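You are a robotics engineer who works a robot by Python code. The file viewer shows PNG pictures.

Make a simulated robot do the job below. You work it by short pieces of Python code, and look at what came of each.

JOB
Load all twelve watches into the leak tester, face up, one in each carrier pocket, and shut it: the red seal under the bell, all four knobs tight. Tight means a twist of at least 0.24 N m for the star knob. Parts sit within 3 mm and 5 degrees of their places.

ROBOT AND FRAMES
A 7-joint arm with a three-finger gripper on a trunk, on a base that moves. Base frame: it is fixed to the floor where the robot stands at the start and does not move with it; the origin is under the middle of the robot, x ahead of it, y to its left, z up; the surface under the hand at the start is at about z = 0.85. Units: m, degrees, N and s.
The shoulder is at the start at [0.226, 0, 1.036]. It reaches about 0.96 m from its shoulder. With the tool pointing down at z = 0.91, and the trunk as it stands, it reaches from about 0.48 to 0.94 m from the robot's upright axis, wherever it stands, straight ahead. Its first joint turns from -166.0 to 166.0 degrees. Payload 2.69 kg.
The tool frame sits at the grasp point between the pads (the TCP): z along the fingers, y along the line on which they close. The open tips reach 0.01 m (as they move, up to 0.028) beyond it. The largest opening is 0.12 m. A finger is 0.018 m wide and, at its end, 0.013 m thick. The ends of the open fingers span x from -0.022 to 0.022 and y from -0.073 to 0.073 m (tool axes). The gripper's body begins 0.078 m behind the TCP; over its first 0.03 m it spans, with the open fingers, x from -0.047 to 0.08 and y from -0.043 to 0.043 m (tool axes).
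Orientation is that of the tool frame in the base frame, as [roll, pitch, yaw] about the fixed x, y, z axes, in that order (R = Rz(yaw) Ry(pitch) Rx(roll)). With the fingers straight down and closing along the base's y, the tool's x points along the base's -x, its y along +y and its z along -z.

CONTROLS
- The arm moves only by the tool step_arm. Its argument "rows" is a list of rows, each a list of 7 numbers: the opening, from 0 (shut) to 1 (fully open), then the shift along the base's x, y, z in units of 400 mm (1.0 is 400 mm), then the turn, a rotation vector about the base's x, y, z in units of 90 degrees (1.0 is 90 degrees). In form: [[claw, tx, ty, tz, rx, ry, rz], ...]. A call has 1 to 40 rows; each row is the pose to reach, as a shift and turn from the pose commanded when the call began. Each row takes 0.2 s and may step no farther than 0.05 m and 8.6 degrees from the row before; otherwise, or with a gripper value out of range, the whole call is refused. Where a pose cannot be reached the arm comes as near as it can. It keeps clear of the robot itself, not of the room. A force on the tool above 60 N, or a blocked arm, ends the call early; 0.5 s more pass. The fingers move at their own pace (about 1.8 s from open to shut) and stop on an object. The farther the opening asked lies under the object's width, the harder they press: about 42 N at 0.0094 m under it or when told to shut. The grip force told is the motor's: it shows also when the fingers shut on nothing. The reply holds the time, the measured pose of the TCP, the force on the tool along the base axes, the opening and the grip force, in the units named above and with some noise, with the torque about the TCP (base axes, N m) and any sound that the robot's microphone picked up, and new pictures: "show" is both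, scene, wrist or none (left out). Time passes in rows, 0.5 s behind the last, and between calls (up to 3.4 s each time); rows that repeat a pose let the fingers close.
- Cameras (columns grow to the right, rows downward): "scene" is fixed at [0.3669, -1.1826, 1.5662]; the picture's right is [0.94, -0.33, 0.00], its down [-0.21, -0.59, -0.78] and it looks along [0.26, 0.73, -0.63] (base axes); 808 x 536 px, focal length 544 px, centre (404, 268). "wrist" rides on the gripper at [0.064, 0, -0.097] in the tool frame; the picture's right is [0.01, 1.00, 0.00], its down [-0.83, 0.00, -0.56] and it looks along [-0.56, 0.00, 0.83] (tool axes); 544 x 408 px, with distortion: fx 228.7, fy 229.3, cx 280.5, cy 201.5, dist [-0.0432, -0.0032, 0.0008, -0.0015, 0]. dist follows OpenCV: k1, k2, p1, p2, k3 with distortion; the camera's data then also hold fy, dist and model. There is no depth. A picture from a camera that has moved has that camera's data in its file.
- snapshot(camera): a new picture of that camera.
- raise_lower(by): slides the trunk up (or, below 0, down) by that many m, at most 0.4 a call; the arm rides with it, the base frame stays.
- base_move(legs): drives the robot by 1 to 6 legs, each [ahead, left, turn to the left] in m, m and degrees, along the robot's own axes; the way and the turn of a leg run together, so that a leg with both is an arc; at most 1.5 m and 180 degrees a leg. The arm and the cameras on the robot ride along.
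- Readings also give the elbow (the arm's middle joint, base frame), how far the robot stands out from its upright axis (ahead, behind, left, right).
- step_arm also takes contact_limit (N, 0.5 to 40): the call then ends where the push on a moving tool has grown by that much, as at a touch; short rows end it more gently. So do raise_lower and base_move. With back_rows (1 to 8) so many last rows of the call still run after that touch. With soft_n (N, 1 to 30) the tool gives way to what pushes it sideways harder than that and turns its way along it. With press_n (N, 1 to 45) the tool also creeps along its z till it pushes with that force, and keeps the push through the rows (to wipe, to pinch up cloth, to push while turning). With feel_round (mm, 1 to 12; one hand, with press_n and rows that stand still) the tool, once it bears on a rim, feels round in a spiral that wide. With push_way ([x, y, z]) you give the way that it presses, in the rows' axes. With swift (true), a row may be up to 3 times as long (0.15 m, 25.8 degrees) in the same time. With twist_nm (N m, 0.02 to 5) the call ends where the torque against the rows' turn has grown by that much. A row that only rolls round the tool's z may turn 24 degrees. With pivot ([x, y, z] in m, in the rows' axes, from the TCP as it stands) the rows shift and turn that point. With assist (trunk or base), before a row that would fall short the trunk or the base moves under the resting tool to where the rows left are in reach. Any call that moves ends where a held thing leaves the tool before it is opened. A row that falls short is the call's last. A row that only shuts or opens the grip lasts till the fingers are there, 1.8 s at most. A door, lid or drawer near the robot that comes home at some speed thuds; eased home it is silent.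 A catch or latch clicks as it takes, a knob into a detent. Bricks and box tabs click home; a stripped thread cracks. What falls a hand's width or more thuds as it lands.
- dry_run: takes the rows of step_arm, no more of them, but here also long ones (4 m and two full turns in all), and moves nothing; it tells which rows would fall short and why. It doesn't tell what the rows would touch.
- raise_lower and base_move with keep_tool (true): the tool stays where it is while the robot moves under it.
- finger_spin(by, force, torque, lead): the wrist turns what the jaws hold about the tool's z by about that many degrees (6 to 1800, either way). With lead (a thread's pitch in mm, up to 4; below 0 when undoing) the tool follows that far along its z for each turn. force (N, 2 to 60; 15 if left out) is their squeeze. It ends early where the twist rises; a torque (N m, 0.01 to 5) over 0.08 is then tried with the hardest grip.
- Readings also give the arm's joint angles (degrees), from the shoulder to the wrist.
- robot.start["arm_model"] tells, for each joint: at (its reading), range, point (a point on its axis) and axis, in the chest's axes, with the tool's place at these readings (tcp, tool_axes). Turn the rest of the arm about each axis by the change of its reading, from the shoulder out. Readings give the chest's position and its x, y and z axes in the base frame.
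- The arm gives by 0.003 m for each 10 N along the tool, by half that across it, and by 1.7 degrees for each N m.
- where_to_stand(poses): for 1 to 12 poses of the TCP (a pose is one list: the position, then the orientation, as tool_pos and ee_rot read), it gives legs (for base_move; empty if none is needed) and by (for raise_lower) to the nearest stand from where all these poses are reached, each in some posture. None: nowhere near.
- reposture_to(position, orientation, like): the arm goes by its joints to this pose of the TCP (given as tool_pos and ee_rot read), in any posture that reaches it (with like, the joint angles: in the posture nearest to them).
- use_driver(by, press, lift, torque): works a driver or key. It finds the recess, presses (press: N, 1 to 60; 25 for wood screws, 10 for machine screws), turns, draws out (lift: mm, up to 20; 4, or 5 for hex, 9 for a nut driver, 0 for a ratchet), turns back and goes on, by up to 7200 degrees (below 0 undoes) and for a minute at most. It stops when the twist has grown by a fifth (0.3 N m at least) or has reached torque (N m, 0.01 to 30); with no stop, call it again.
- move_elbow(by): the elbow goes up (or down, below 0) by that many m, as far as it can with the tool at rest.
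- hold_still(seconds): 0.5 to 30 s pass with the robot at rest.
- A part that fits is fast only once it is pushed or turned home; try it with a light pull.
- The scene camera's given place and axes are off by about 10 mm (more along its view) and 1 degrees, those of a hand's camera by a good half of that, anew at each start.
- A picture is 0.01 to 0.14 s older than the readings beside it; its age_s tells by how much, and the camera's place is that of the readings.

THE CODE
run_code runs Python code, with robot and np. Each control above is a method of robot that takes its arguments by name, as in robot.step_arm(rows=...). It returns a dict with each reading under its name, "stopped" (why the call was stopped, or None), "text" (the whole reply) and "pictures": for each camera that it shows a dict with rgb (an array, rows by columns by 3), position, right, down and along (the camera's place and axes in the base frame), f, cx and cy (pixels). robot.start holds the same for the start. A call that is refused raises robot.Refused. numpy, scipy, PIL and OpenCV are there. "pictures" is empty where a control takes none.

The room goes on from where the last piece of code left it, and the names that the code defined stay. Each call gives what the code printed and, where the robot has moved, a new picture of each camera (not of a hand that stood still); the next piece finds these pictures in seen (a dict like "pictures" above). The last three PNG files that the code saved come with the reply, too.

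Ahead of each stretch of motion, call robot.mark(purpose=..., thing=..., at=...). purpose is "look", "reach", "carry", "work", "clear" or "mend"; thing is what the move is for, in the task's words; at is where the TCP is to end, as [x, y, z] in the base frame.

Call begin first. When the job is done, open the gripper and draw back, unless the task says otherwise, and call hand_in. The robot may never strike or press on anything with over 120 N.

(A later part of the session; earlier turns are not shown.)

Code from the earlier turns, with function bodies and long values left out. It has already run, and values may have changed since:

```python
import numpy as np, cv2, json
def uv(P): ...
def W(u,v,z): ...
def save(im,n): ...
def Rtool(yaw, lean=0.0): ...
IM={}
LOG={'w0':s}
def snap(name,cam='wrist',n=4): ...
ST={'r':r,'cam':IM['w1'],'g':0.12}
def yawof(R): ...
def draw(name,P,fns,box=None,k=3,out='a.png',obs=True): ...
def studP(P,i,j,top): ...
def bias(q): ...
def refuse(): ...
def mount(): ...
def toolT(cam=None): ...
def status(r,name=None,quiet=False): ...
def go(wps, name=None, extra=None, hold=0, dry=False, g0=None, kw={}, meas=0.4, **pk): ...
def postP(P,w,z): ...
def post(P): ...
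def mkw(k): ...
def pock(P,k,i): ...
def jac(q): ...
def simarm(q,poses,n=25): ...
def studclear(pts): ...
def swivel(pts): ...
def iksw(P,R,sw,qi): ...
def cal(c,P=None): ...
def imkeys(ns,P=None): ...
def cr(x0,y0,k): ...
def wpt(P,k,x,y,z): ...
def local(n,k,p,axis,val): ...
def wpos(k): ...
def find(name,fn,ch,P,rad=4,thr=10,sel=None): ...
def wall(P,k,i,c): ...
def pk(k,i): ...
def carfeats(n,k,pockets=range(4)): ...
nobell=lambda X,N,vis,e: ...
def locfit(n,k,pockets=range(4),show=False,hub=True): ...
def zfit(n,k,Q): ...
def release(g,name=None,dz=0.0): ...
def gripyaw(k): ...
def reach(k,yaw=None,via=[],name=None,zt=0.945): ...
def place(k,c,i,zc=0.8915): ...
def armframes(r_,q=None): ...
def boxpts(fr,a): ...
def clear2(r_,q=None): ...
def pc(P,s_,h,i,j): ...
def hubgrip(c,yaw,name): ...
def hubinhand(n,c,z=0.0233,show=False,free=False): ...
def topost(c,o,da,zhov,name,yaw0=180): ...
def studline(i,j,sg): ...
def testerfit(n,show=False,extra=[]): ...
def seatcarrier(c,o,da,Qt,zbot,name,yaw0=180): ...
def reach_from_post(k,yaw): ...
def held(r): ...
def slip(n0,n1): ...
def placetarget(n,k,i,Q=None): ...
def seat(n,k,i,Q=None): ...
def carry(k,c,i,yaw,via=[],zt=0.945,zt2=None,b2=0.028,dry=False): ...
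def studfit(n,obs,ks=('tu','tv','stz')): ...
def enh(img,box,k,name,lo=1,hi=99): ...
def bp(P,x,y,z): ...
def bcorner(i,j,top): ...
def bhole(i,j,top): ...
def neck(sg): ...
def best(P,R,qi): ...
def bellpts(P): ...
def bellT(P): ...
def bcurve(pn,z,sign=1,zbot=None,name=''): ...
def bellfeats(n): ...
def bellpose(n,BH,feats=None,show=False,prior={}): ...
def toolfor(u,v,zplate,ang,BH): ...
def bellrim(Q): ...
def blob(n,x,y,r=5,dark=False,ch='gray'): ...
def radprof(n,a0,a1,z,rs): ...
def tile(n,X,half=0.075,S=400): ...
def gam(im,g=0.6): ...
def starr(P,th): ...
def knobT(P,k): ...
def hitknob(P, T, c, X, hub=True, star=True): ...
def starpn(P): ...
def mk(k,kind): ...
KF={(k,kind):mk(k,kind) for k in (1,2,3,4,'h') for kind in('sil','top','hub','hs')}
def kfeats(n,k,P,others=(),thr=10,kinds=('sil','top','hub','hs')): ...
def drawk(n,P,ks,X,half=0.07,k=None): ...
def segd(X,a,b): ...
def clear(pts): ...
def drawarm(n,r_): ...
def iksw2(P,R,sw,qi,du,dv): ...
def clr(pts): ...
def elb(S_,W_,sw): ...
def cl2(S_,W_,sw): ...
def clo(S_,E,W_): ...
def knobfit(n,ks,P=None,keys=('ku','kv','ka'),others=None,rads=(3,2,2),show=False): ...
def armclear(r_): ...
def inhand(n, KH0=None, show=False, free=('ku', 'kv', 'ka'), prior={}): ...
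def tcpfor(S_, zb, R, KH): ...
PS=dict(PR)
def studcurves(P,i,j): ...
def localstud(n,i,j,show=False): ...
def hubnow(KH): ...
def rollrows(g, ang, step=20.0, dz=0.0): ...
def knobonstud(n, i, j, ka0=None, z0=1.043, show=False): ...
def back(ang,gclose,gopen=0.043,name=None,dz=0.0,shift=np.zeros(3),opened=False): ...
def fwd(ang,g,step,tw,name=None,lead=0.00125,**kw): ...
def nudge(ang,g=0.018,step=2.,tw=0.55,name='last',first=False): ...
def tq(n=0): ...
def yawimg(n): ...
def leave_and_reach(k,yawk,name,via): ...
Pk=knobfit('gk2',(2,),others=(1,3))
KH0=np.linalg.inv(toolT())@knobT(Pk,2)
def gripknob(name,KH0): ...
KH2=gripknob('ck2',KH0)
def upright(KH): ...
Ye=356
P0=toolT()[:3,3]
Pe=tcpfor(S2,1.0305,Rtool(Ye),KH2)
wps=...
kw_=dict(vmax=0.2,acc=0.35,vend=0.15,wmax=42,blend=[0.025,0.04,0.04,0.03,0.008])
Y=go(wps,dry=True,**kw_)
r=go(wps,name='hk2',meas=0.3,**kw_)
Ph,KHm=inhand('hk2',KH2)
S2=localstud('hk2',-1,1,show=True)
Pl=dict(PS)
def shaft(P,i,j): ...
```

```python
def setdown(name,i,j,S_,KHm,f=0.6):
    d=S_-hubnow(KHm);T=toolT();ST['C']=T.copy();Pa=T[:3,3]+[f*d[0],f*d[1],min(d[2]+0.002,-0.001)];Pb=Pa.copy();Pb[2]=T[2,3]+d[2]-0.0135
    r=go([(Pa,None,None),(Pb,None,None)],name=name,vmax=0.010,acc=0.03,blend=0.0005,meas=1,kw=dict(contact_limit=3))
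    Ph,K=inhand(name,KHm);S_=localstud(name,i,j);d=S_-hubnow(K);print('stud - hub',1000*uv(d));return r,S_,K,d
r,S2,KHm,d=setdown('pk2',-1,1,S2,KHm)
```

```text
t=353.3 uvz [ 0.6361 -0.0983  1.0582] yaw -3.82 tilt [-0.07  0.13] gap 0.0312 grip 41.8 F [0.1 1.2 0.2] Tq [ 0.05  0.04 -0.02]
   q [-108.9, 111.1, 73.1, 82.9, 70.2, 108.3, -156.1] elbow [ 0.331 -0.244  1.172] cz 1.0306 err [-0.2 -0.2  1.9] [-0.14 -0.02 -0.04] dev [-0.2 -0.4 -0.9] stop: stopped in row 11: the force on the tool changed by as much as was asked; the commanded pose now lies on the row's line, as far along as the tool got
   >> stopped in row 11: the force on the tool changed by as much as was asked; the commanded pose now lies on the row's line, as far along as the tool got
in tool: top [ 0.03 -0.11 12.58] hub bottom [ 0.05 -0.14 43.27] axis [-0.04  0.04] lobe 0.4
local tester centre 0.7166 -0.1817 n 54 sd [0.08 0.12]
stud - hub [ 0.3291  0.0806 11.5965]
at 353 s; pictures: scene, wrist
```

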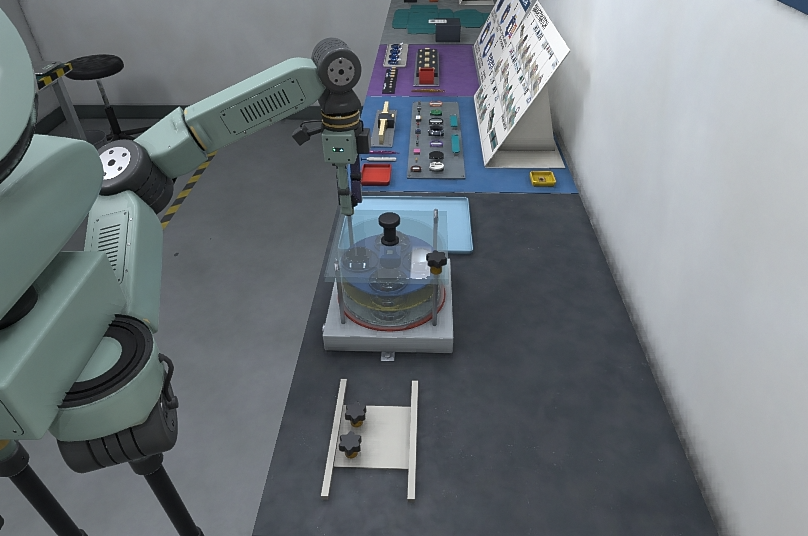

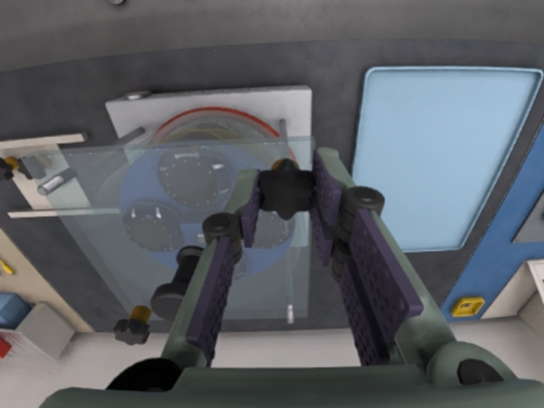

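```python
def rundown(tag,i,j,nfast=3,nmax=6):
    T=toolT();z0=T[2,3]
    robot.mark(purpose='work',thing='star knob',at=[float(T[0,3]),float(T[1,3]),float(z0-0.005)])
    y0=yawof(T[:3,:3])
    r=robot.step_arm(rows=rollrows(0.018,300),press_n=4,twist_nm=0.15);status(r,'t%s0'%tag);ST['C']=toolT().copy()
    tot=(y0-yawof(toolT()[:3,:3])+10)%360-10;print('   turned %.1f dz %.1f'%(tot,1000*(toolT()[2,3]-z0)))
    for k in range(1,nmax):
        if r['stopped'] or np.linalg.norm(r['force'])>10: break
        dz=max(0,r['force'][2])*0.0003
        r=back(300,0.0255,name='b%s%d'%(tag,k),dz=dz)
        if r['stopped'] or np.linalg.norm(r['force'])>10 or not 0.029<r['finger_gap']<0.034: print('CHECK');break
        r,a=fwd(300,0.0255,20. if k<nfast else 13.,0.12,name='t%s%d'%(tag,k));tot+=a
    print('total',tot,'TCP dz',1000*(toolT()[2,3]-z0));return r
r=rundown('2',-1,1)
snap('k2s');IM['k2s']=ST['cam'];knobonstud('k2s',-1,1);armclear(r)
```

```text
t=357.1 uvz [ 0.6361 -0.0981  1.0575] yaw 55.98 tilt [-0.17  0.13] gap 0.0312 grip 42.0 F [0.6 3.7 1.8] Tq [-0.1   0.03 -0.01]
   q [-105.8, 103.4, 64.8, 83.0, 78.7, 116.2, 141.7] elbow [ 0.341 -0.23   1.129] cz 1.0307 err [ 0.   0.2 -0.6] [ 0.13 -0.03 59.79] dev [ 0.1  0.7 -0. ] stop: None
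   turned 300.2 dz -0.6
t=362.4 uvz [ 0.6364 -0.0986  1.0561] yaw -3.66 tilt [-0.    0.42] gap 0.0312 grip 17.7 F [0.7 3.1 0.6] Tq [ 0.07  0.01 -0.02]
   q [-109.2, 111.1, 73.2, 83.6, 70.3, 107.8, -156.5] elbow [ 0.332 -0.248  1.17 ] cz 1.0305 err [ 0.3 -0.5 -1.4] [  0.16   0.13 -59.64] dev [ 0.4 -0.  -0.5] stop: None
t=366.1 uvz [ 0.6362 -0.0983  1.0553] yaw 56.09 tilt [-0.22  0.18] gap 0.0312 grip 18.1 F [0.1 3.8 0.8] Tq [0.01 0.03 0.07]
   q [-108.5, 109.5, 71.7, 83.3, 71.9, 109.6, 143.3] elbow [ 0.331 -0.244  1.161] cz 1.0302 err [-0.2  0.3 -0.8] [-0.1  -0.11 59.75] dev [ 1.   0.4 -0.3] stop: None
   turned 300.2 dz -0.8
t=370.8 uvz [ 0.6369 -0.0987  1.0564] yaw -3.69 tilt [0.04 0.32] gap 0.0312 grip 21.2 F [0.  2.5 1.2] Tq [ 0.04 -0.01  0.02]
   q [-109.3, 111.8, 73.9, 83.4, 69.5, 107.2, -156.2] elbow [ 0.332 -0.246  1.175] cz 1.0301 err [ 0.7 -0.4  1.1] [  0.04   0.03 -59.78] dev [ 0.1  0.1 -0.4] stop: None
t=374.6 uvz [ 0.6366 -0.0981  1.0547] yaw 56.07 tilt [-0.1   0.13] gap 0.0312 grip 20.7 F [0.4 6.  0.4] Tq [0.23 0.04 0.04]
   q [-108.1, 108.2, 70.5, 83.4, 73.2, 110.6, 142.9] elbow [ 0.332 -0.237  1.156] cz 1.031 err [-0.2  0.6 -1.7] [-0.14 -0.11 59.76] dev [ 0.7 -0.2  0.2] stop: None
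   turned 300.2 dz -1.7
t=379.7 uvz [ 0.6363 -0.0983  1.0554] yaw -3.78 tilt [0.07 0.38] gap 0.0312 grip 21.1 F [-0.1  2.7  0.1] Tq [ 0.03 -0.01  0.04]
   q [-109.5, 111.9, 74.2, 83.6, 69.4, 106.8, -156.0] elbow [ 0.33  -0.249  1.176] cz 1.0307 err [-0.3 -0.2  0.7] [  0.21   0.11 -59.85] dev [-0.3 -0.5 -0.5] stop: None
t=386.1 uvz [ 0.6363 -0.0981  1.054 ] yaw 55.96 tilt [-0.22  0.1 ] gap 0.0312 grip 20.5 F [-0.3  3.5 -0.4] Tq [ 0.02 -0.    0.02]
   q [-108.2, 108.7, 71.1, 83.3, 72.7, 110.2, 143.2] elbow [ 0.335 -0.24   1.158] cz 1.0305 err [ 0.   0.2 -1.4] [-0.18  0.01 59.74] dev [-0.5 -0.4 -0.2] stop: None
   turned 300.3 dz -1.4
t=390.8 uvz [ 0.6365 -0.099   1.054 ] yaw -3.90 tilt [-0.07  0.22] gap 0.0312 grip 20.9 F [0.3 1.4 0.5] Tq [ 0.   -0.03  0.04]
   q [-109.2, 111.0, 73.5, 83.7, 70.2, 107.6, -156.3] elbow [ 0.328 -0.244  1.17 ] cz 1.0309 err [ 0.2 -0.8 -0. ] [ -0.04   0.04 -59.86] dev [-0.6 -0.9 -0.1] stop: None
t=394.7 uvz [ 0.6357 -0.0994  1.0532] yaw -112.49 tilt [ 0.14 -0.01] gap 0.0312 grip 20.7 F [-0.5 -0.5  0. ] Tq [ 0.02 -0.02 -0.08]
   q [-109.0, 109.7, 72.3, 83.8, 71.2, 108.6, -48.1] elbow [ 0.329 -0.244  1.163] cz 1.0311 err [-0.8 -0.4 -0.7] [  -0.09    0.06 -108.59] dev [0.2 0.3 0.7] stop: stopped in row 11: the torque grew by the amount asked; the commanded pose is now the measured one
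   >> stopped in row 11: the torque grew by the amount asked; the commanded pose is now the measured one
   turned 108.6 dz -0.7
total 1309.5460076389297 TCP dz -4.937260792335696
local tester centre 0.7159 -0.1818 n 30 sd [0.11 0.08]
knob top z 1.0409, hub over plate -0.8 mm off stud [-0.2 -1.2] in tool [-0.3 -0.1 12.4] lobe vs tool -0.1 n 63
swivel 89.2 clear upper/fore [0.289 0.226]
at 395 s; pictures: scene, wrist
```

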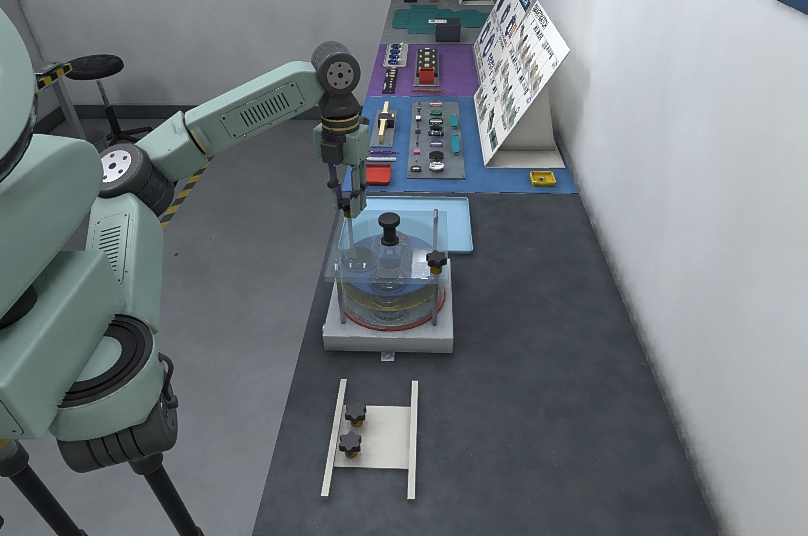

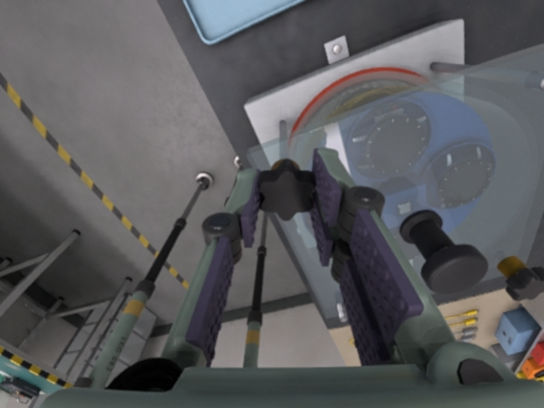

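```python
def tighten(ang,name,tw=0.8):
    g=0.018;y0=yawof(toolT()[:3,:3]);rows=[[g/0.12,0,0,0,0,0,0]]*(ST['g']>0.02)+rollrows(g,ang,5.)
    r=robot.step_arm(rows=rows,twist_nm=tw);ST['g']=g;status(r,name);ST['C']=toolT().copy()
    print('   turned %.1f'%((y0-yawof(toolT()[:3,:3])+180)%360-180),'torque z',r['torque'][2]);return r
r=tighten(30,'n2a');knobonstud('n2a',-1,1);
```

```text
t=397.0 uvz [ 0.6366 -0.0989  1.0534] yaw 218.05 tilt [ 0.17 -0.12] gap 0.0312 grip 40.5 F [ 0.1 -0.1  0.2] Tq [-0.03 -0.02  0.12]
   q [-109.0, 109.6, 72.3, 83.8, 71.2, 108.6, -18.6] elbow [ 0.329 -0.244  1.163] cz 1.0322 err [1.  0.4 0.2] [ -0.03  -0.06 -29.46] dev [-0.8 -0.4 -0.6] stop: None
   turned 29.5 torque z 0.12
local tester centre 0.7169 -0.182 n 23 sd [0.25 0.12]
knob top z 1.0413, hub over plate -0.4 mm off stud [-0.2 -0.2] in tool [-0.1 -0.3 12.2] lobe vs tool -0.8 n 51
at 397 s; pictures: scene, wrist
```

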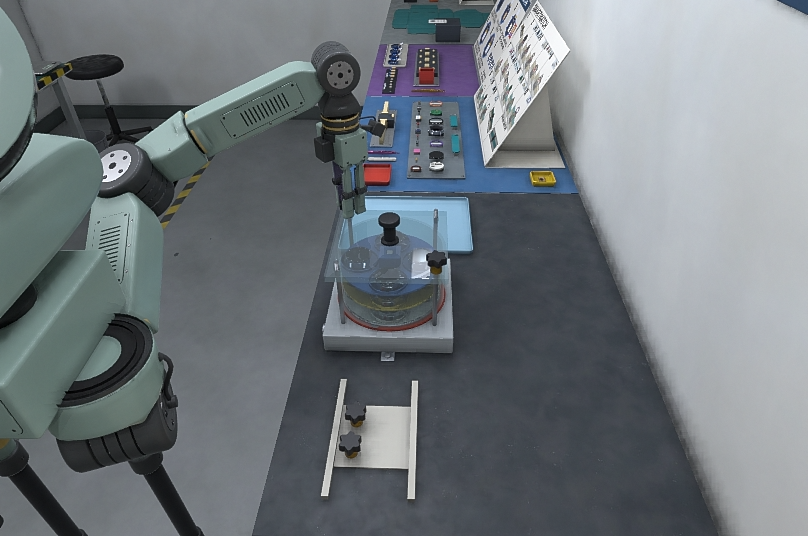

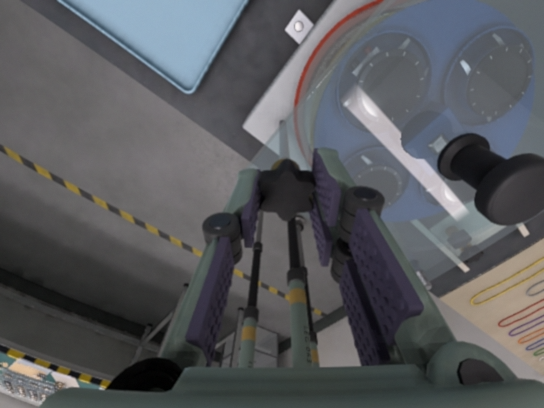

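```python
r=nudge(25,step=3.6,tw=0.6,name='n2b');knobonstud('n2b',-1,1);
```

```text
t=398.7 uvz [ 0.6358 -0.0978  1.0538] yaw 192.94 tilt [ 0.17 -0.17] gap 0.0312 grip 40.6 F [0.2 0.4 0.2] Tq [-0.02  0.02  0.07]
   q [-109.3, 110.8, 73.5, 83.5, 70.0, 107.6, 7.1] elbow [ 0.328 -0.245  1.166] cz 1.0317 err [-0.8  1.1  0.3] [  0.02  -0.06 -25.11] dev [ 0.3 -1.3 -1.4] stop: None
   turned 25.1 torque z 0.07 
local tester centre 0.7159 -0.1803 n 25 sd [0.12 0.1 ]
knob top z 1.0416, hub over plate -0.1 mm off stud [-0.1 -0.9] in tool [-0.3 -0.2 12.1] lobe vs tool -0.5 n 66
at 399 s; pictures: scene, wrist
```

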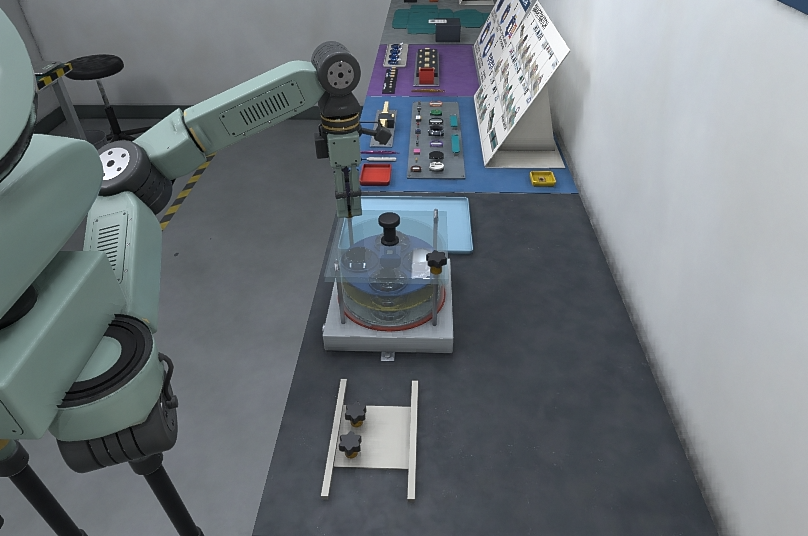

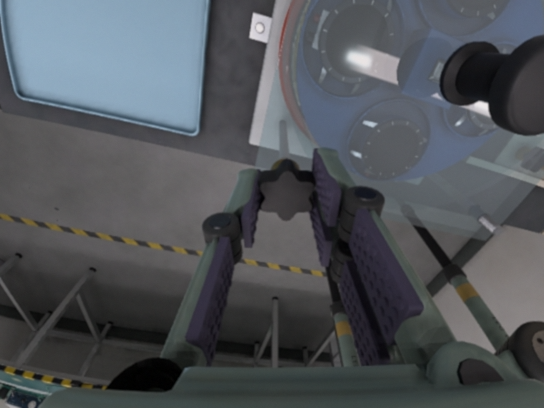

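```python
r,a=fwd(150,0.018,7.,0.2,name='t2x');knobonstud('t2x',-1,1);print(r['text'])
```

```text
t=403.2 uvz [ 0.6361 -0.0969  1.0533] yaw 127.55 tilt [-0.17 -0.18] gap 0.0312 grip 40.7 F [1.1 1.2 0.3] Tq [ 0.19 -0.05 -0.14]
   q [-109.0, 110.6, 73.3, 83.2, 70.4, 108.2, 72.5] elbow [ 0.329 -0.246  1.165] cz 1.0307 err [ 0.4  0.9 -0.4] [ -0.01   0.1  -65.39] dev [-0.5 -2.4 -0.3] stop: stopped in row 12: the torque grew by the amount asked; the commanded pose is now the measured one
   >> stopped in row 12: the torque grew by the amount asked; the commanded pose is now the measured one
   turned 65.4 dz -0.4
local tester centre 0.7165 -0.1796 n 16 sd [0.07 0.12]
knob top z 1.0413, hub over plate -0.4 mm off stud [-0.2 -0.5] in tool [-0.3 -0.1 12.1] lobe vs tool -0.4 n 67
clock: 403.2
tool_pos: [0.5596, -0.3204, 1.0534]
ee_rot: [179.7, 0.0, -73.5]
force: [1.4, 0.7, 0.3]
torque: [0.16, -0.12, -0.14]
finger_gap: 0.0312
grasp_force: 40.7
joint angles: [-109.0, 110.6, 73.3, 83.2, 70.4, 108.2, 72.5]
elbow: [0.2193, -0.3478, 1.1653]
joints allow a turn about the tool's z of: [100.0, -10.0]
trunk travel left (down, up): [-0.607, 0.006]
robot x, y, heading: [-0.0352, -0.5981, -20.4]
stands out: [0.519, 0.306, 0.518, 0.306]
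chest position: [0.0847, -0.6424, 1.0307]
chest axes: [[0.9363, -0.3512, 0.0], [0.3512, 0.9363, -0.0001], [0.0, 0.0001, 1.0]]
stopped in row 12: the torque grew by the amount asked; the commanded pose is now the measured one
at 403 s; pictures: scene, wrist
```

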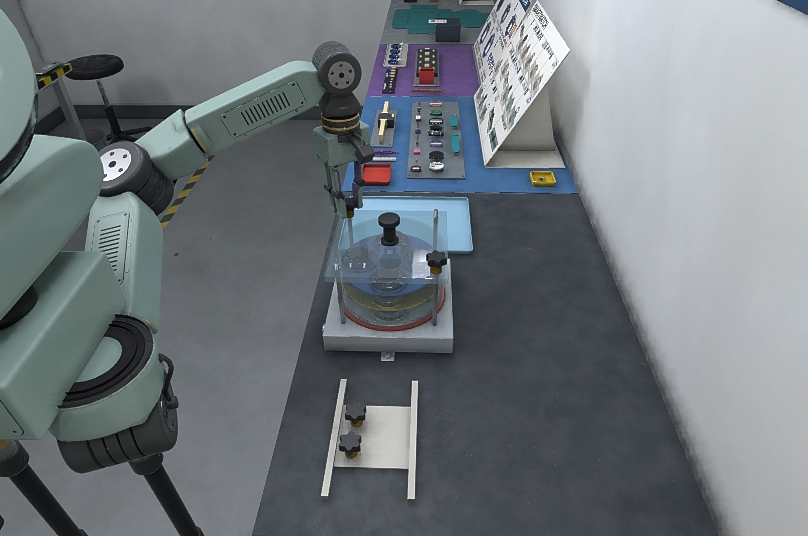

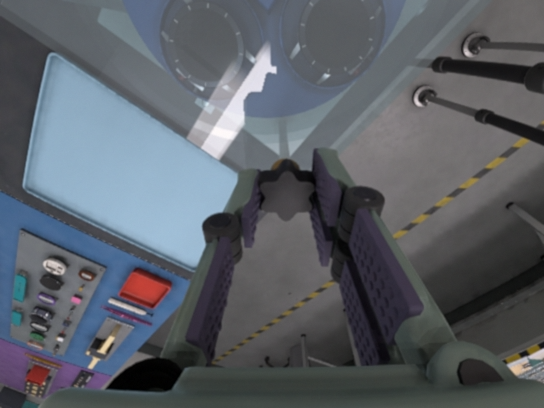

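```python
r=nudge(18,step=3.,tw=0.95,name='n2c');knobonstud('n2c',-1,1);
```

```text
t=404.8 uvz [ 0.6363 -0.0963  1.0533] yaw 114.74 tilt [-0.13 -0.01] gap 0.0314 grip 41.8 F [0.9 0.  0.7] Tq [-0.08  0.11 -0.07]
   q [-108.7, 109.5, 72.1, 83.3, 71.7, 109.2, 84.9] elbow [ 0.328 -0.24   1.161] cz 1.0307 err [ 0.1  0.6 -0. ] [  0.14  -0.06 -12.81] dev [ 0.6 -1.4 -0.6] stop: stopped in row 6: the torque grew by the amount asked; the commanded pose is now the measured one
   >> stopped in row 6: the torque grew by the amount asked; the commanded pose is now the measured one
   turned 12.8 torque z -0.07 
local tester centre 0.7169 -0.1796 n 12 sd [0.07 0.17]
knob top z 1.0407, hub over plate -1.0 mm off stud [-0.4 -0. ] in tool [-0.1 -0.1 12.6] lobe vs tool 1.8 n 62
at 405 s; pictures: scene, wrist
```

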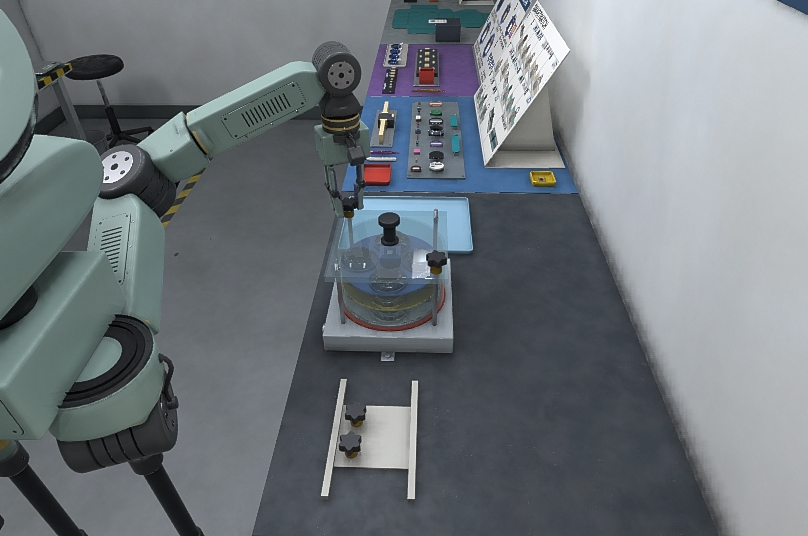

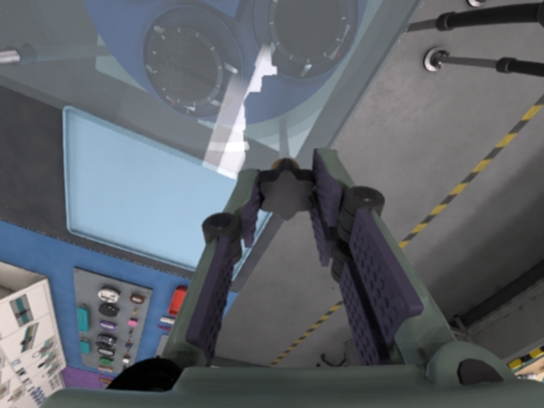

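```python
r=nudge(2.5,step=1.25,tw=1.2,name='n2d')
for n in('t2x','n2c','n2d'):
    Q_,K_=knobonstud(n,-1,1);print(n,'knob angle %.2f'%(np.degrees(Q_['kah'])%60),LOG[n]['torque'],LOG[n]['joint angles'][6])
```

```text
t=405.5 uvz [ 0.6364 -0.0967  1.0533] yaw 114.23 tilt [-0.04 -0.05] gap 0.0314 grip 41.8 F [ 0.9  0.  -0.6] Tq [ 0.09 -0.34  1.06]
   q [-108.7, 109.4, 72.0, 83.3, 71.7, 109.2, 85.4] elbow [ 0.334 -0.24   1.16 ] cz 1.0307 err [ 0.1 -0.4 -0.1] [-0.04 -0.1  -0.5 ] dev [ 0.1 -2.  -0.9] stop: None
   turned 0.5 torque z 1.06 
local tester centre 0.7165 -0.1796 n 16 sd [0.07 0.12]
knob top z 1.0413, hub over plate -0.4 mm off stud [-0.2 -0.5] in tool [-0.3 -0.1 12.1] lobe vs tool -0.4 n 67
t2x knob angle 7.17 [0.16, -0.12, -0.14] 72.5
local tester centre 0.7169 -0.1796 n 12 sd [0.07 0.17]
knob top z 1.0407, hub over plate -1.0 mm off stud [-0.4 -0. ] in tool [-0.1 -0.1 12.6] lobe vs tool 1.8 n 62
n2c knob angle 56.52 [-0.04, 0.13, -0.07] 84.9
local tester centre 0.7171 -0.18 n 13 sd [0.08 0.16]
knob top z 1.0409, hub over plate -0.8 mm off stud [-0.3 -0.1] in tool [ 0.1 -0.2 12.4] lobe vs tool 1.7 n 64
n2d knob angle 55.90 [-0.04, -0.35, 1.06] 85.4
at 406 s; pictures: scene, wrist
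```

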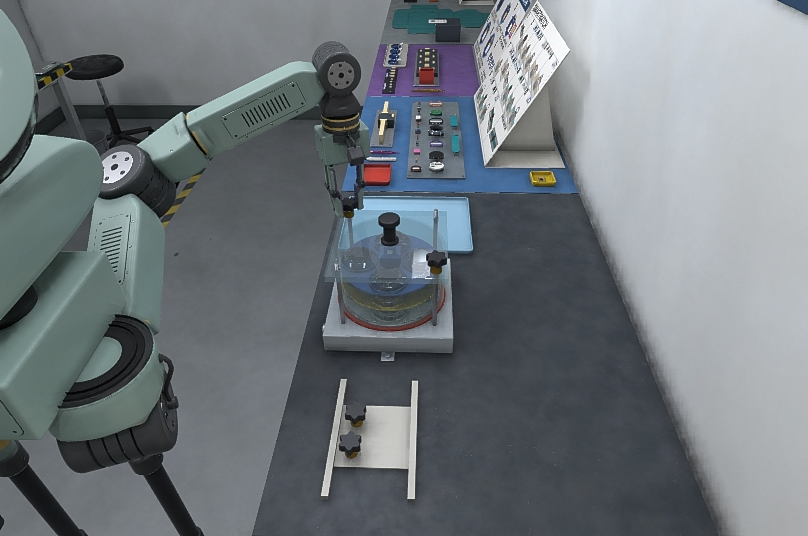

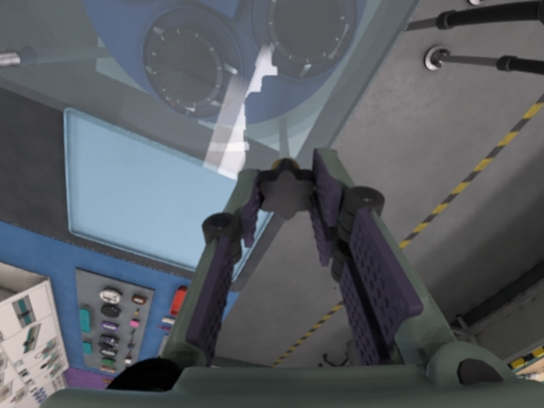

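```python
wps=leave_and_reach(1,268.4,'gk1',dict(y0=114,zu=1.095,pts=[(W(0.645,-0.25,1.095),0.45),(W(0.665,-0.385,1.04),0.8)]))
kw_=dict(vmax=0.2,acc=0.35,vend=0.12,wmax=42,blend=[0.012,0.04,0.04,0.025])
Y=go(wps,dry=True,**kw_)
for y in Y[::2]: print(uv(y[:3]).round(3),np.degrees(y[3:6]).round(0))
knobonstud('gk1o',-1,1);
```

```text
t=406.3 uvz [ 0.6365 -0.0968  1.0533] yaw 112.26 tilt [-0.14 -0.01] gap 0.043 grip 0.1 F [0.  0.8 0. ] Tq [-0.03  0.01 -0.01]
   q [-108.6, 109.3, 71.9, 83.3, 71.9, 109.4, 87.3] elbow [ 0.331 -0.241  1.158] cz 1.0307 err [ 0.1 -0.1 -0. ] [ 0.03  0.1  -1.97] dev [ 0.3 -2.5 -0.5] stop: None
   >> mean force: [-0.12, -0.44, 0.11]
26 every row is in reach
[ 0.636 -0.097  1.061] [-0. -0.  1.]
[ 0.637 -0.109  1.095] [-0. -0. 10.]
[ 0.639 -0.147  1.095] [-0. -0. 27.]
[ 0.641 -0.185  1.095] [ 0. -0. 43.]
[ 0.644 -0.224  1.095] [ 0. -0. 60.]
[ 0.647 -0.263  1.088] [ 0. -0. 76.]
[ 0.653 -0.304  1.073] [ 0. -0. 93.]
[ 0.659 -0.346  1.056] [  0.  -0. 110.]
[ 0.665 -0.385  1.032] [  0.  -0. 126.]
[ 0.669 -0.419  0.992] [  0.  -0. 142.]
[ 0.672 -0.443  0.954] [  0.  -0. 153.]
[ 0.672 -0.449  0.916] [  0.  -0. 156.]
[ 0.672 -0.449  0.897] [  0.  -0. 156.]
local tester centre 0.717 -0.1796 n 15 sd [0.07 0.18]
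knob top z 1.0415, hub over plate -0.2 mm off stud [-0.  -0.9] in tool [ 0.4 -0.1 11.7] lobe vs tool 3.9 n 76
at 406 s; pictures: scene, wrist
```

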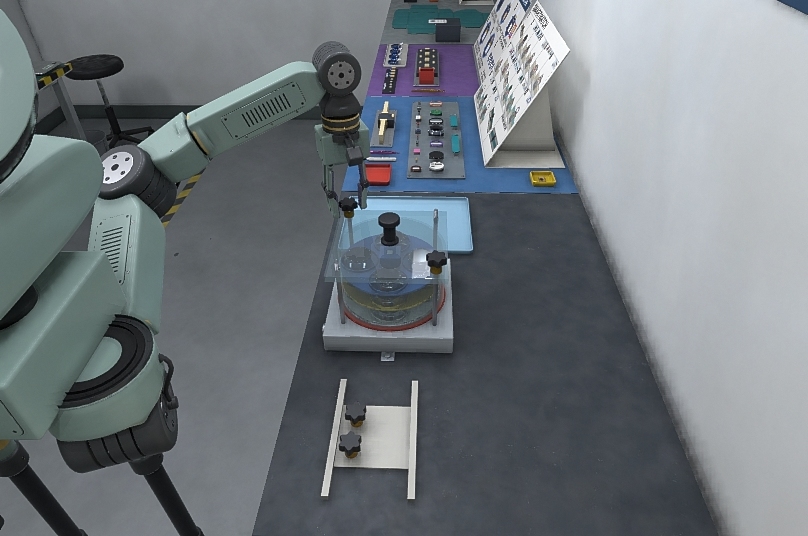

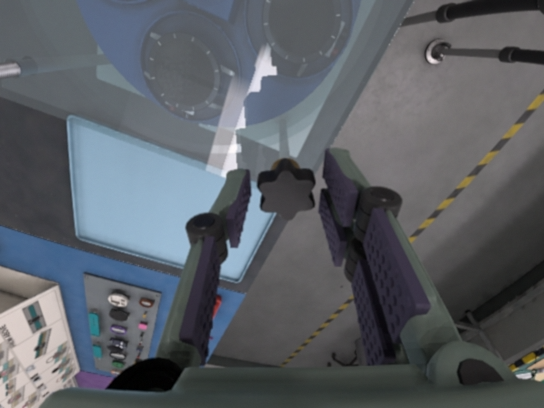

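```python
ST['C'][:3,3]-=W(0.0001,0.0018,0)
r=go(wps,name='gk1',meas=0.0,**kw_);armclear(r)
Pk=knobfit('gk1',(1,),others=(3,))
KH0=np.linalg.inv(toolT())@knobT(Pk,1);print('knob in tool',1000*KH0[:3,3])
save(drawk('gk1',Pk,(1,),W(0.6723,-0.4486,0.88),half=0.045),'a.png')
```

```text
t=411.8 uvz [ 0.6707 -0.4487  0.8936] yaw -91.73 tilt [0.09 0.09] gap 0.043 grip 0.1 F [-0.3  1.3  0.7] Tq [ 0.01  0.01 -0.02]
   q [-99.7, 108.4, 75.4, 141.1, 67.4, 84.5, -130.5] elbow [ 0.384 -0.231  1.152] cz 1.028 err [-1.6 -0.1 -0.9] [ 0.09 -0.09 -0.13] dev [-0.   0.6  0.5] stop: None
swivel 76.6 clear upper/fore [0.253 0.161]
knob 1 {'ku': 0.671, 'kv': -0.4496} yaw 88.3 d mm [-1.2, -0.9]
knob in tool [-0.8433  0.3306 11.4913]
at 412 s; pictures: scene, wrist, a.png
```

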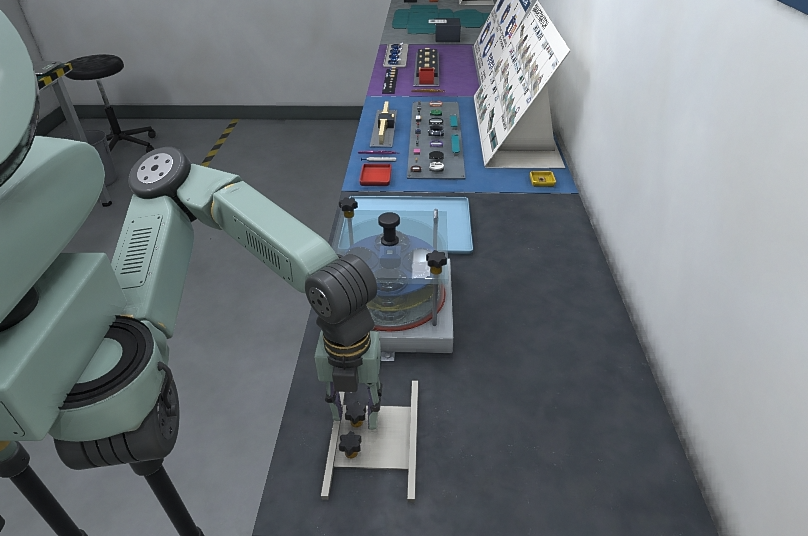

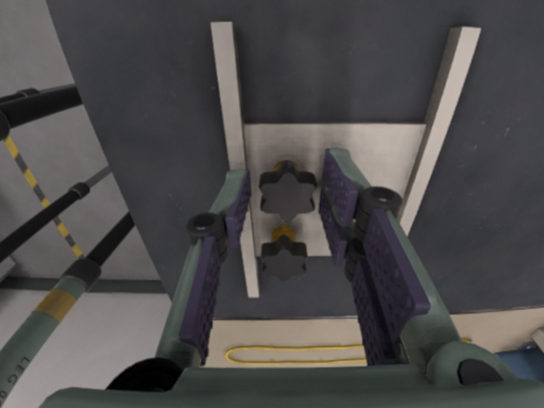

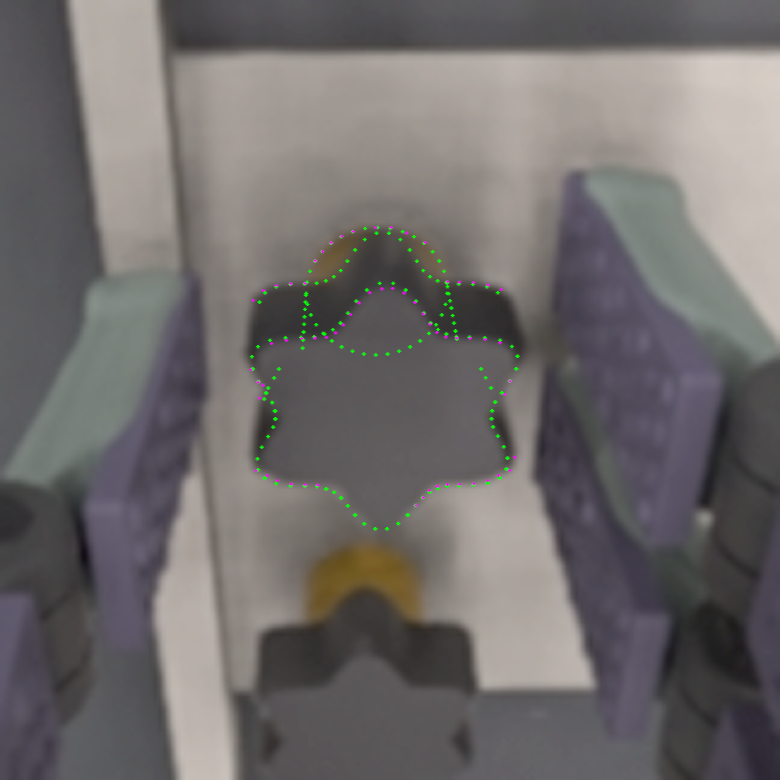

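```python
def gripknob(name,KH0):
    T=toolT();d=T[:3,:3]@np.array([KH0[0,3],KH0[1,3],0])*0.8
    if np.linalg.norm(d)<0.0004: d=d*0
    s=[float(d[0]/0.4),float(d[1]/0.4),0,0,0,0];Kw=T@KH0
    rows=([[0.039/0.12]+s] if d.any() else [])+[[0.018/0.12]+s]
    r=robot.step_arm(rows=rows);ST['g']=0.018;ST['C'][:2,3]+=d[:2];status(r,name)
    K=KH0.copy();K[:2,3]*=(0.2 if d.any() else 1)
    Ph,KH=inhand(name,K);return KH
KH1=gripknob('ck1',KH0)
S3=studP(PS,1,1,1);Ye=356
P0=toolT()[:3,3];Pe=tcpfor(S3,1.0305,Rtool(Ye),KH1);print(uv(Pe))
wps=[(P0+[0,0,0.05],Rtool(268.4),None),(W(0.70,-0.395,1.06),Rtool(295),None),(W(0.755,-0.28,1.112),Rtool(318),None),(W(0.79,-0.15,1.104),Rtool(347),None),(Pe+[0,0,0.01],Rtool(Ye),None),(Pe,Rtool(Ye),None)]
kw_=dict(vmax=0.2,acc=0.35,vend=0.15,wmax=42,blend=[0.025,0.04,0.04,0.03,0.008])
Y=go(wps,dry=True,**kw_)
def handclear(Y):
    O={'handle':(W(0.717,-0.182,0),0.019,1.0587)};O.update({k:(studP(PS,*k,1),0.017,1.0415) for k in DONE})
    Yd=np.vstack([np.linspace(a,b,6) for a,b in zip(Y[:-1],Y[1:])])
    for nm,(c,rr,zt) in O.items():
        h=np.hypot(*(Yd[:,:2]-c[:2]).T)-rr
        f=np.hypot(np.clip(h-0.041,0,None),np.clip(Yd[:,2]-0.0285-zt,0,None)).min();k=np.hypot(np.clip(h-0.01,0,None),np.clip(Yd[:,2]-0.0435-zt,0,None)).min()
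        print(nm,'fingers %.3f hub %.3f'%(f,k))
DONE=[(1,-1),(-1,1)];handclear(Y)
for y in Y[::2]: print(uv(y[:3]).round(3),np.degrees(y[3:6]).round(0))
```

```text
t=413.0 uvz [ 0.6709 -0.4488  0.8941] yaw -91.75 tilt [0.16 0.11] gap 0.0311 grip 42.0 F [ 0.2  0.2 -0.1] Tq [ 0.01 -0.02  0.02]
   q [-99.7, 108.4, 75.3, 141.1, 67.4, 84.5, -130.5] elbow [ 0.384 -0.231  1.152] cz 1.028 err [-1.6  0.5 -0.4] [ 0.11 -0.16 -0.15] dev [-0.2  0.6  0.2] stop: None
in tool: top [-0.68 -0.11 11.49] hub bottom [-0.73 -0.16 42.18] axis [0.1  0.08] lobe 0.6
[ 0.7995 -0.1017  1.0727]
18 every row is in reach
handle fingers 0.019 hub 0.034
(1, -1) fingers 0.031 hub 0.027
(-1, 1) fingers 0.105 hub 0.134
[ 0.672 -0.449  0.901] [-0.  0.  0.]
[ 0.674 -0.443  0.954] [-0.  0.  3.]
[ 0.691 -0.412  1.023] [-0.  0. 18.]
[ 0.716 -0.362  1.075] [-0.  0. 33.]
[ 0.746 -0.297  1.103] [-0.  0. 46.]
[ 0.77  -0.225  1.109] [-0.  0. 62.]
[ 0.787 -0.16   1.104] [-0.  0. 76.]
[ 0.796 -0.118  1.09 ] [-0.  0. 85.]
[ 0.799 -0.102  1.076] [-0.  0. 88.]
at 413 s; pictures: scene, wrist
```

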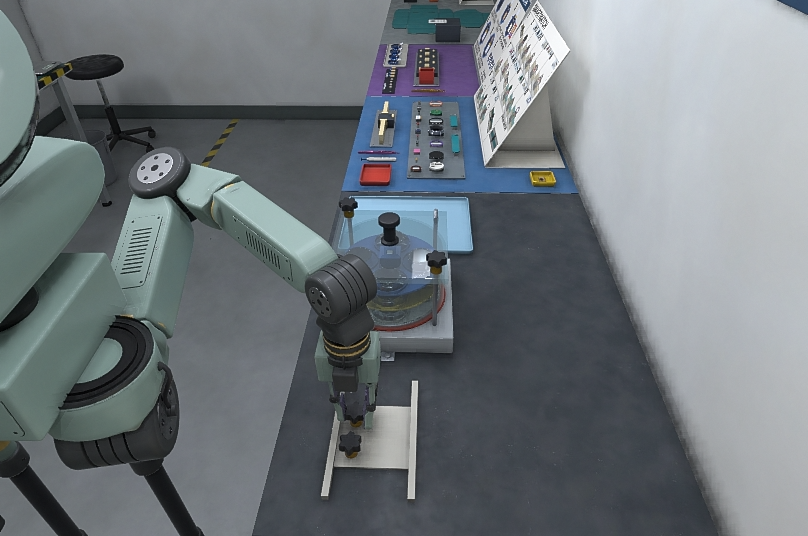

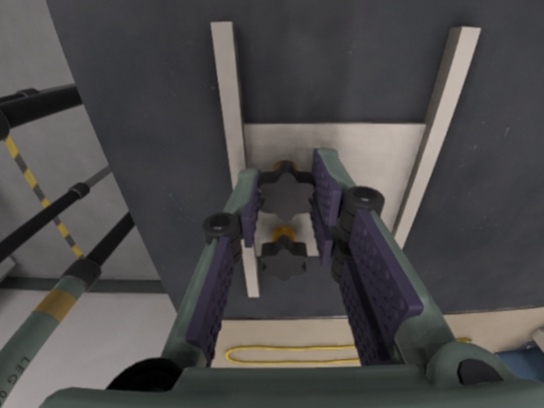

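```python
robot.mark(purpose='carry',thing='star knob',at=[float(x) for x in Pe-[0,0,0.015]])
r=go(wps,name='hk1',meas=0.5,**kw_);armclear(r)
def hoverlook(n,i,j,KH):
    Ph,KHm=inhand(n,KH)
    S_=localstud(n,i,j,show=True);print('stud - hub',1000*uv(S_-hubnow(KHm)))
    Pl=dict(PS);Pl['tu']+=uv(S_-studP(PS,i,j,1))[0];Pl['tv']+=uv(S_-studP(PS,i,j,1))[1]
    draw(n,Ph,[KF['h','hub']]+sum([studcurves(Pl,a,b) for a in(-1,1) for b in(-1,1)],[]),k=2,out='b.png',obs=False)
    save(gam(draw(n,Ph,[shaft(Pl,i,j),studcurves(Pl,i,j)[1]],box=(245,105,325,185),k=10,out=None,obs=False),0.7),'a.png');return S_,KHm
S3,KHm=hoverlook('hk1',1,1,KH1)
```

```text
t=417.0 uvz [ 0.7987 -0.1008  1.072 ] yaw -3.89 tilt [-0.09 -0.11] gap 0.0311 grip 42.4 F [-1.2 -0.  -0.5] Tq [-0.03 -0.   -0.06]
   q [-79.5, 112.6, 79.8, 54.4, 76.5, 111.0, -155.1] elbow [ 0.502 -0.252  1.172] cz 1.0278 err [-0.8  0.8 -0.6] [-0.11  0.09  0.11] dev [ 1.1  1.1 -0.4] stop: None
swivel 88.1 clear upper/fore [0.191 0.185]
in tool: top [-0.41 -0.23 11.49] hub bottom [-0.46 -0.28 42.18] axis [0.1  0.08] lobe -0.6
   hk1 plate 23 med 0.70 mad 0.78
local tester centre 0.7168 -0.182 n 23 sd [0.13 0.16]
stud - hub [ 1.1209 -0.5274 -3.3583]
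at 417 s; pictures: scene, wrist, b.png, a.png
```

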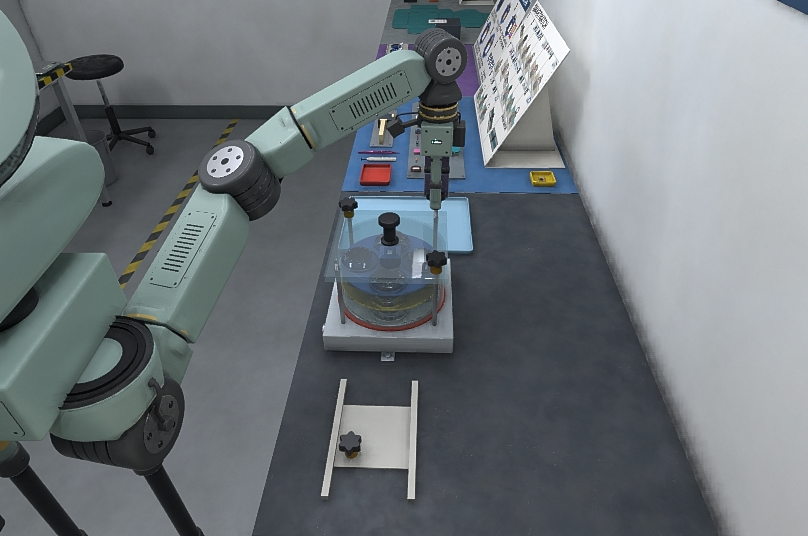

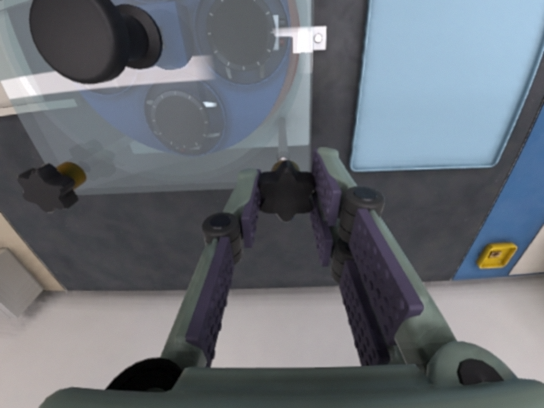

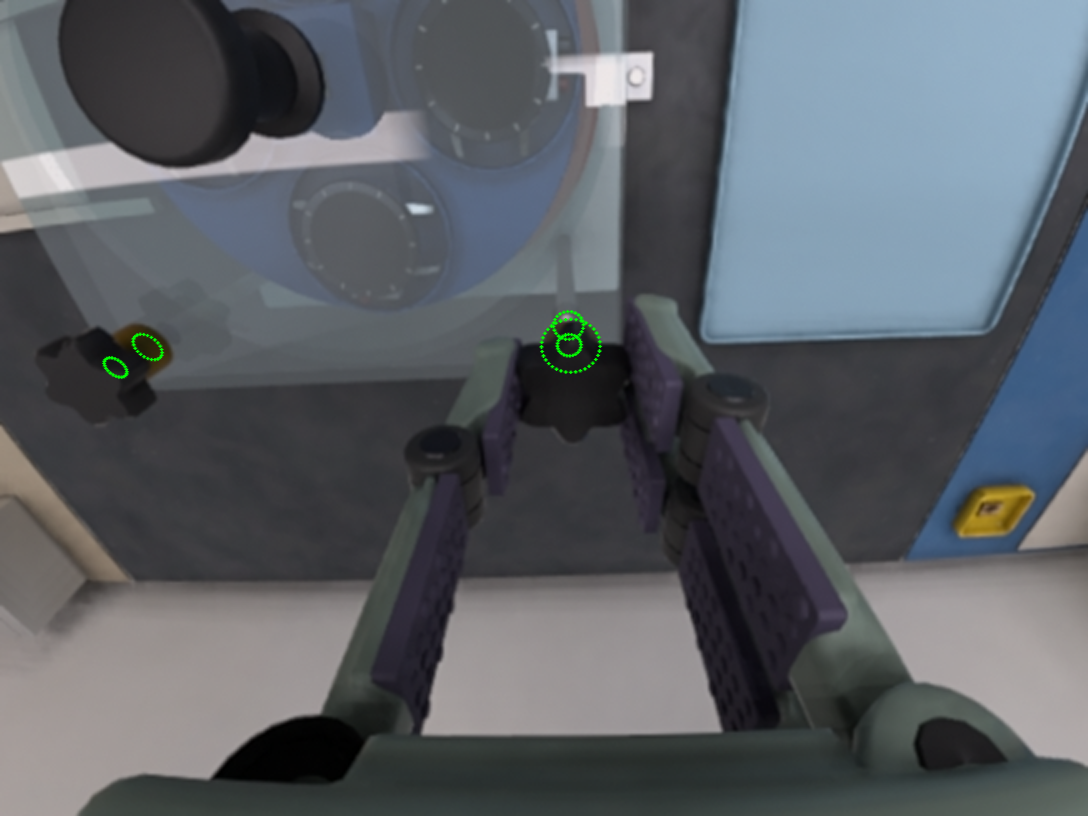

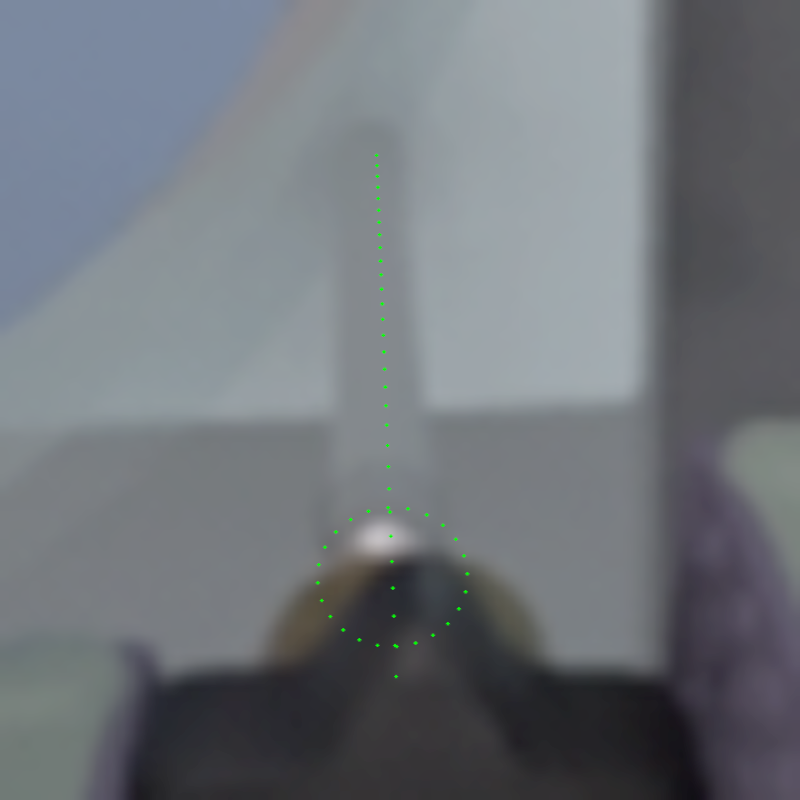

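```python
r,S3b,KHm,d=setdown('pk1',1,1,S3+W(-0.0003,-0.0005,0),KHm,f=0.7)
hoverlook('pk1',1,1,KHm);
```

```text
t=419.3 uvz [ 0.7995 -0.1022  1.0578] yaw -3.95 tilt [-0.29 -0.04] gap 0.0311 grip 41.8 F [-0.5  1.1  0.6] Tq [0.04 0.09 0.03]
   q [-80.4, 111.5, 80.1, 56.9, 76.6, 109.8, -156.3] elbow [ 0.498 -0.247  1.162] cz 1.0278 err [ 0.2 -0.7  2.6] [ 0.06  0.2  -0.06] dev [-0.1  0.5  1.2] stop: stopped in row 9: the force on the tool changed by as much as was asked; the commanded pose now lies on the row's line, as far along as the tool got
   >> stopped in row 9: the force on the tool changed by as much as was asked; the commanded pose now lies on the row's line, as far along as the tool got
in tool: top [-0.32 -0.15 11.49] hub bottom [-0.37 -0.2  42.18] axis [0.1  0.08] lobe -0.2
local tester centre 0.7169 -0.182 n 19 sd [0.12 0.14]
stud - hub [ 0.6681  0.693  10.8626]
in tool: top [-0.32 -0.15 11.49] hub bottom [-0.37 -0.2  42.18] axis [0.1  0.08] lobe -0.2
   pk1 plate 19 med 0.30 mad 0.40
local tester centre 0.7169 -0.182 n 19 sd [0.12 0.14]
stud - hub [ 0.6681  0.6931 10.8626]
at 419 s; pictures: scene, wrist, b.png, a.png
```

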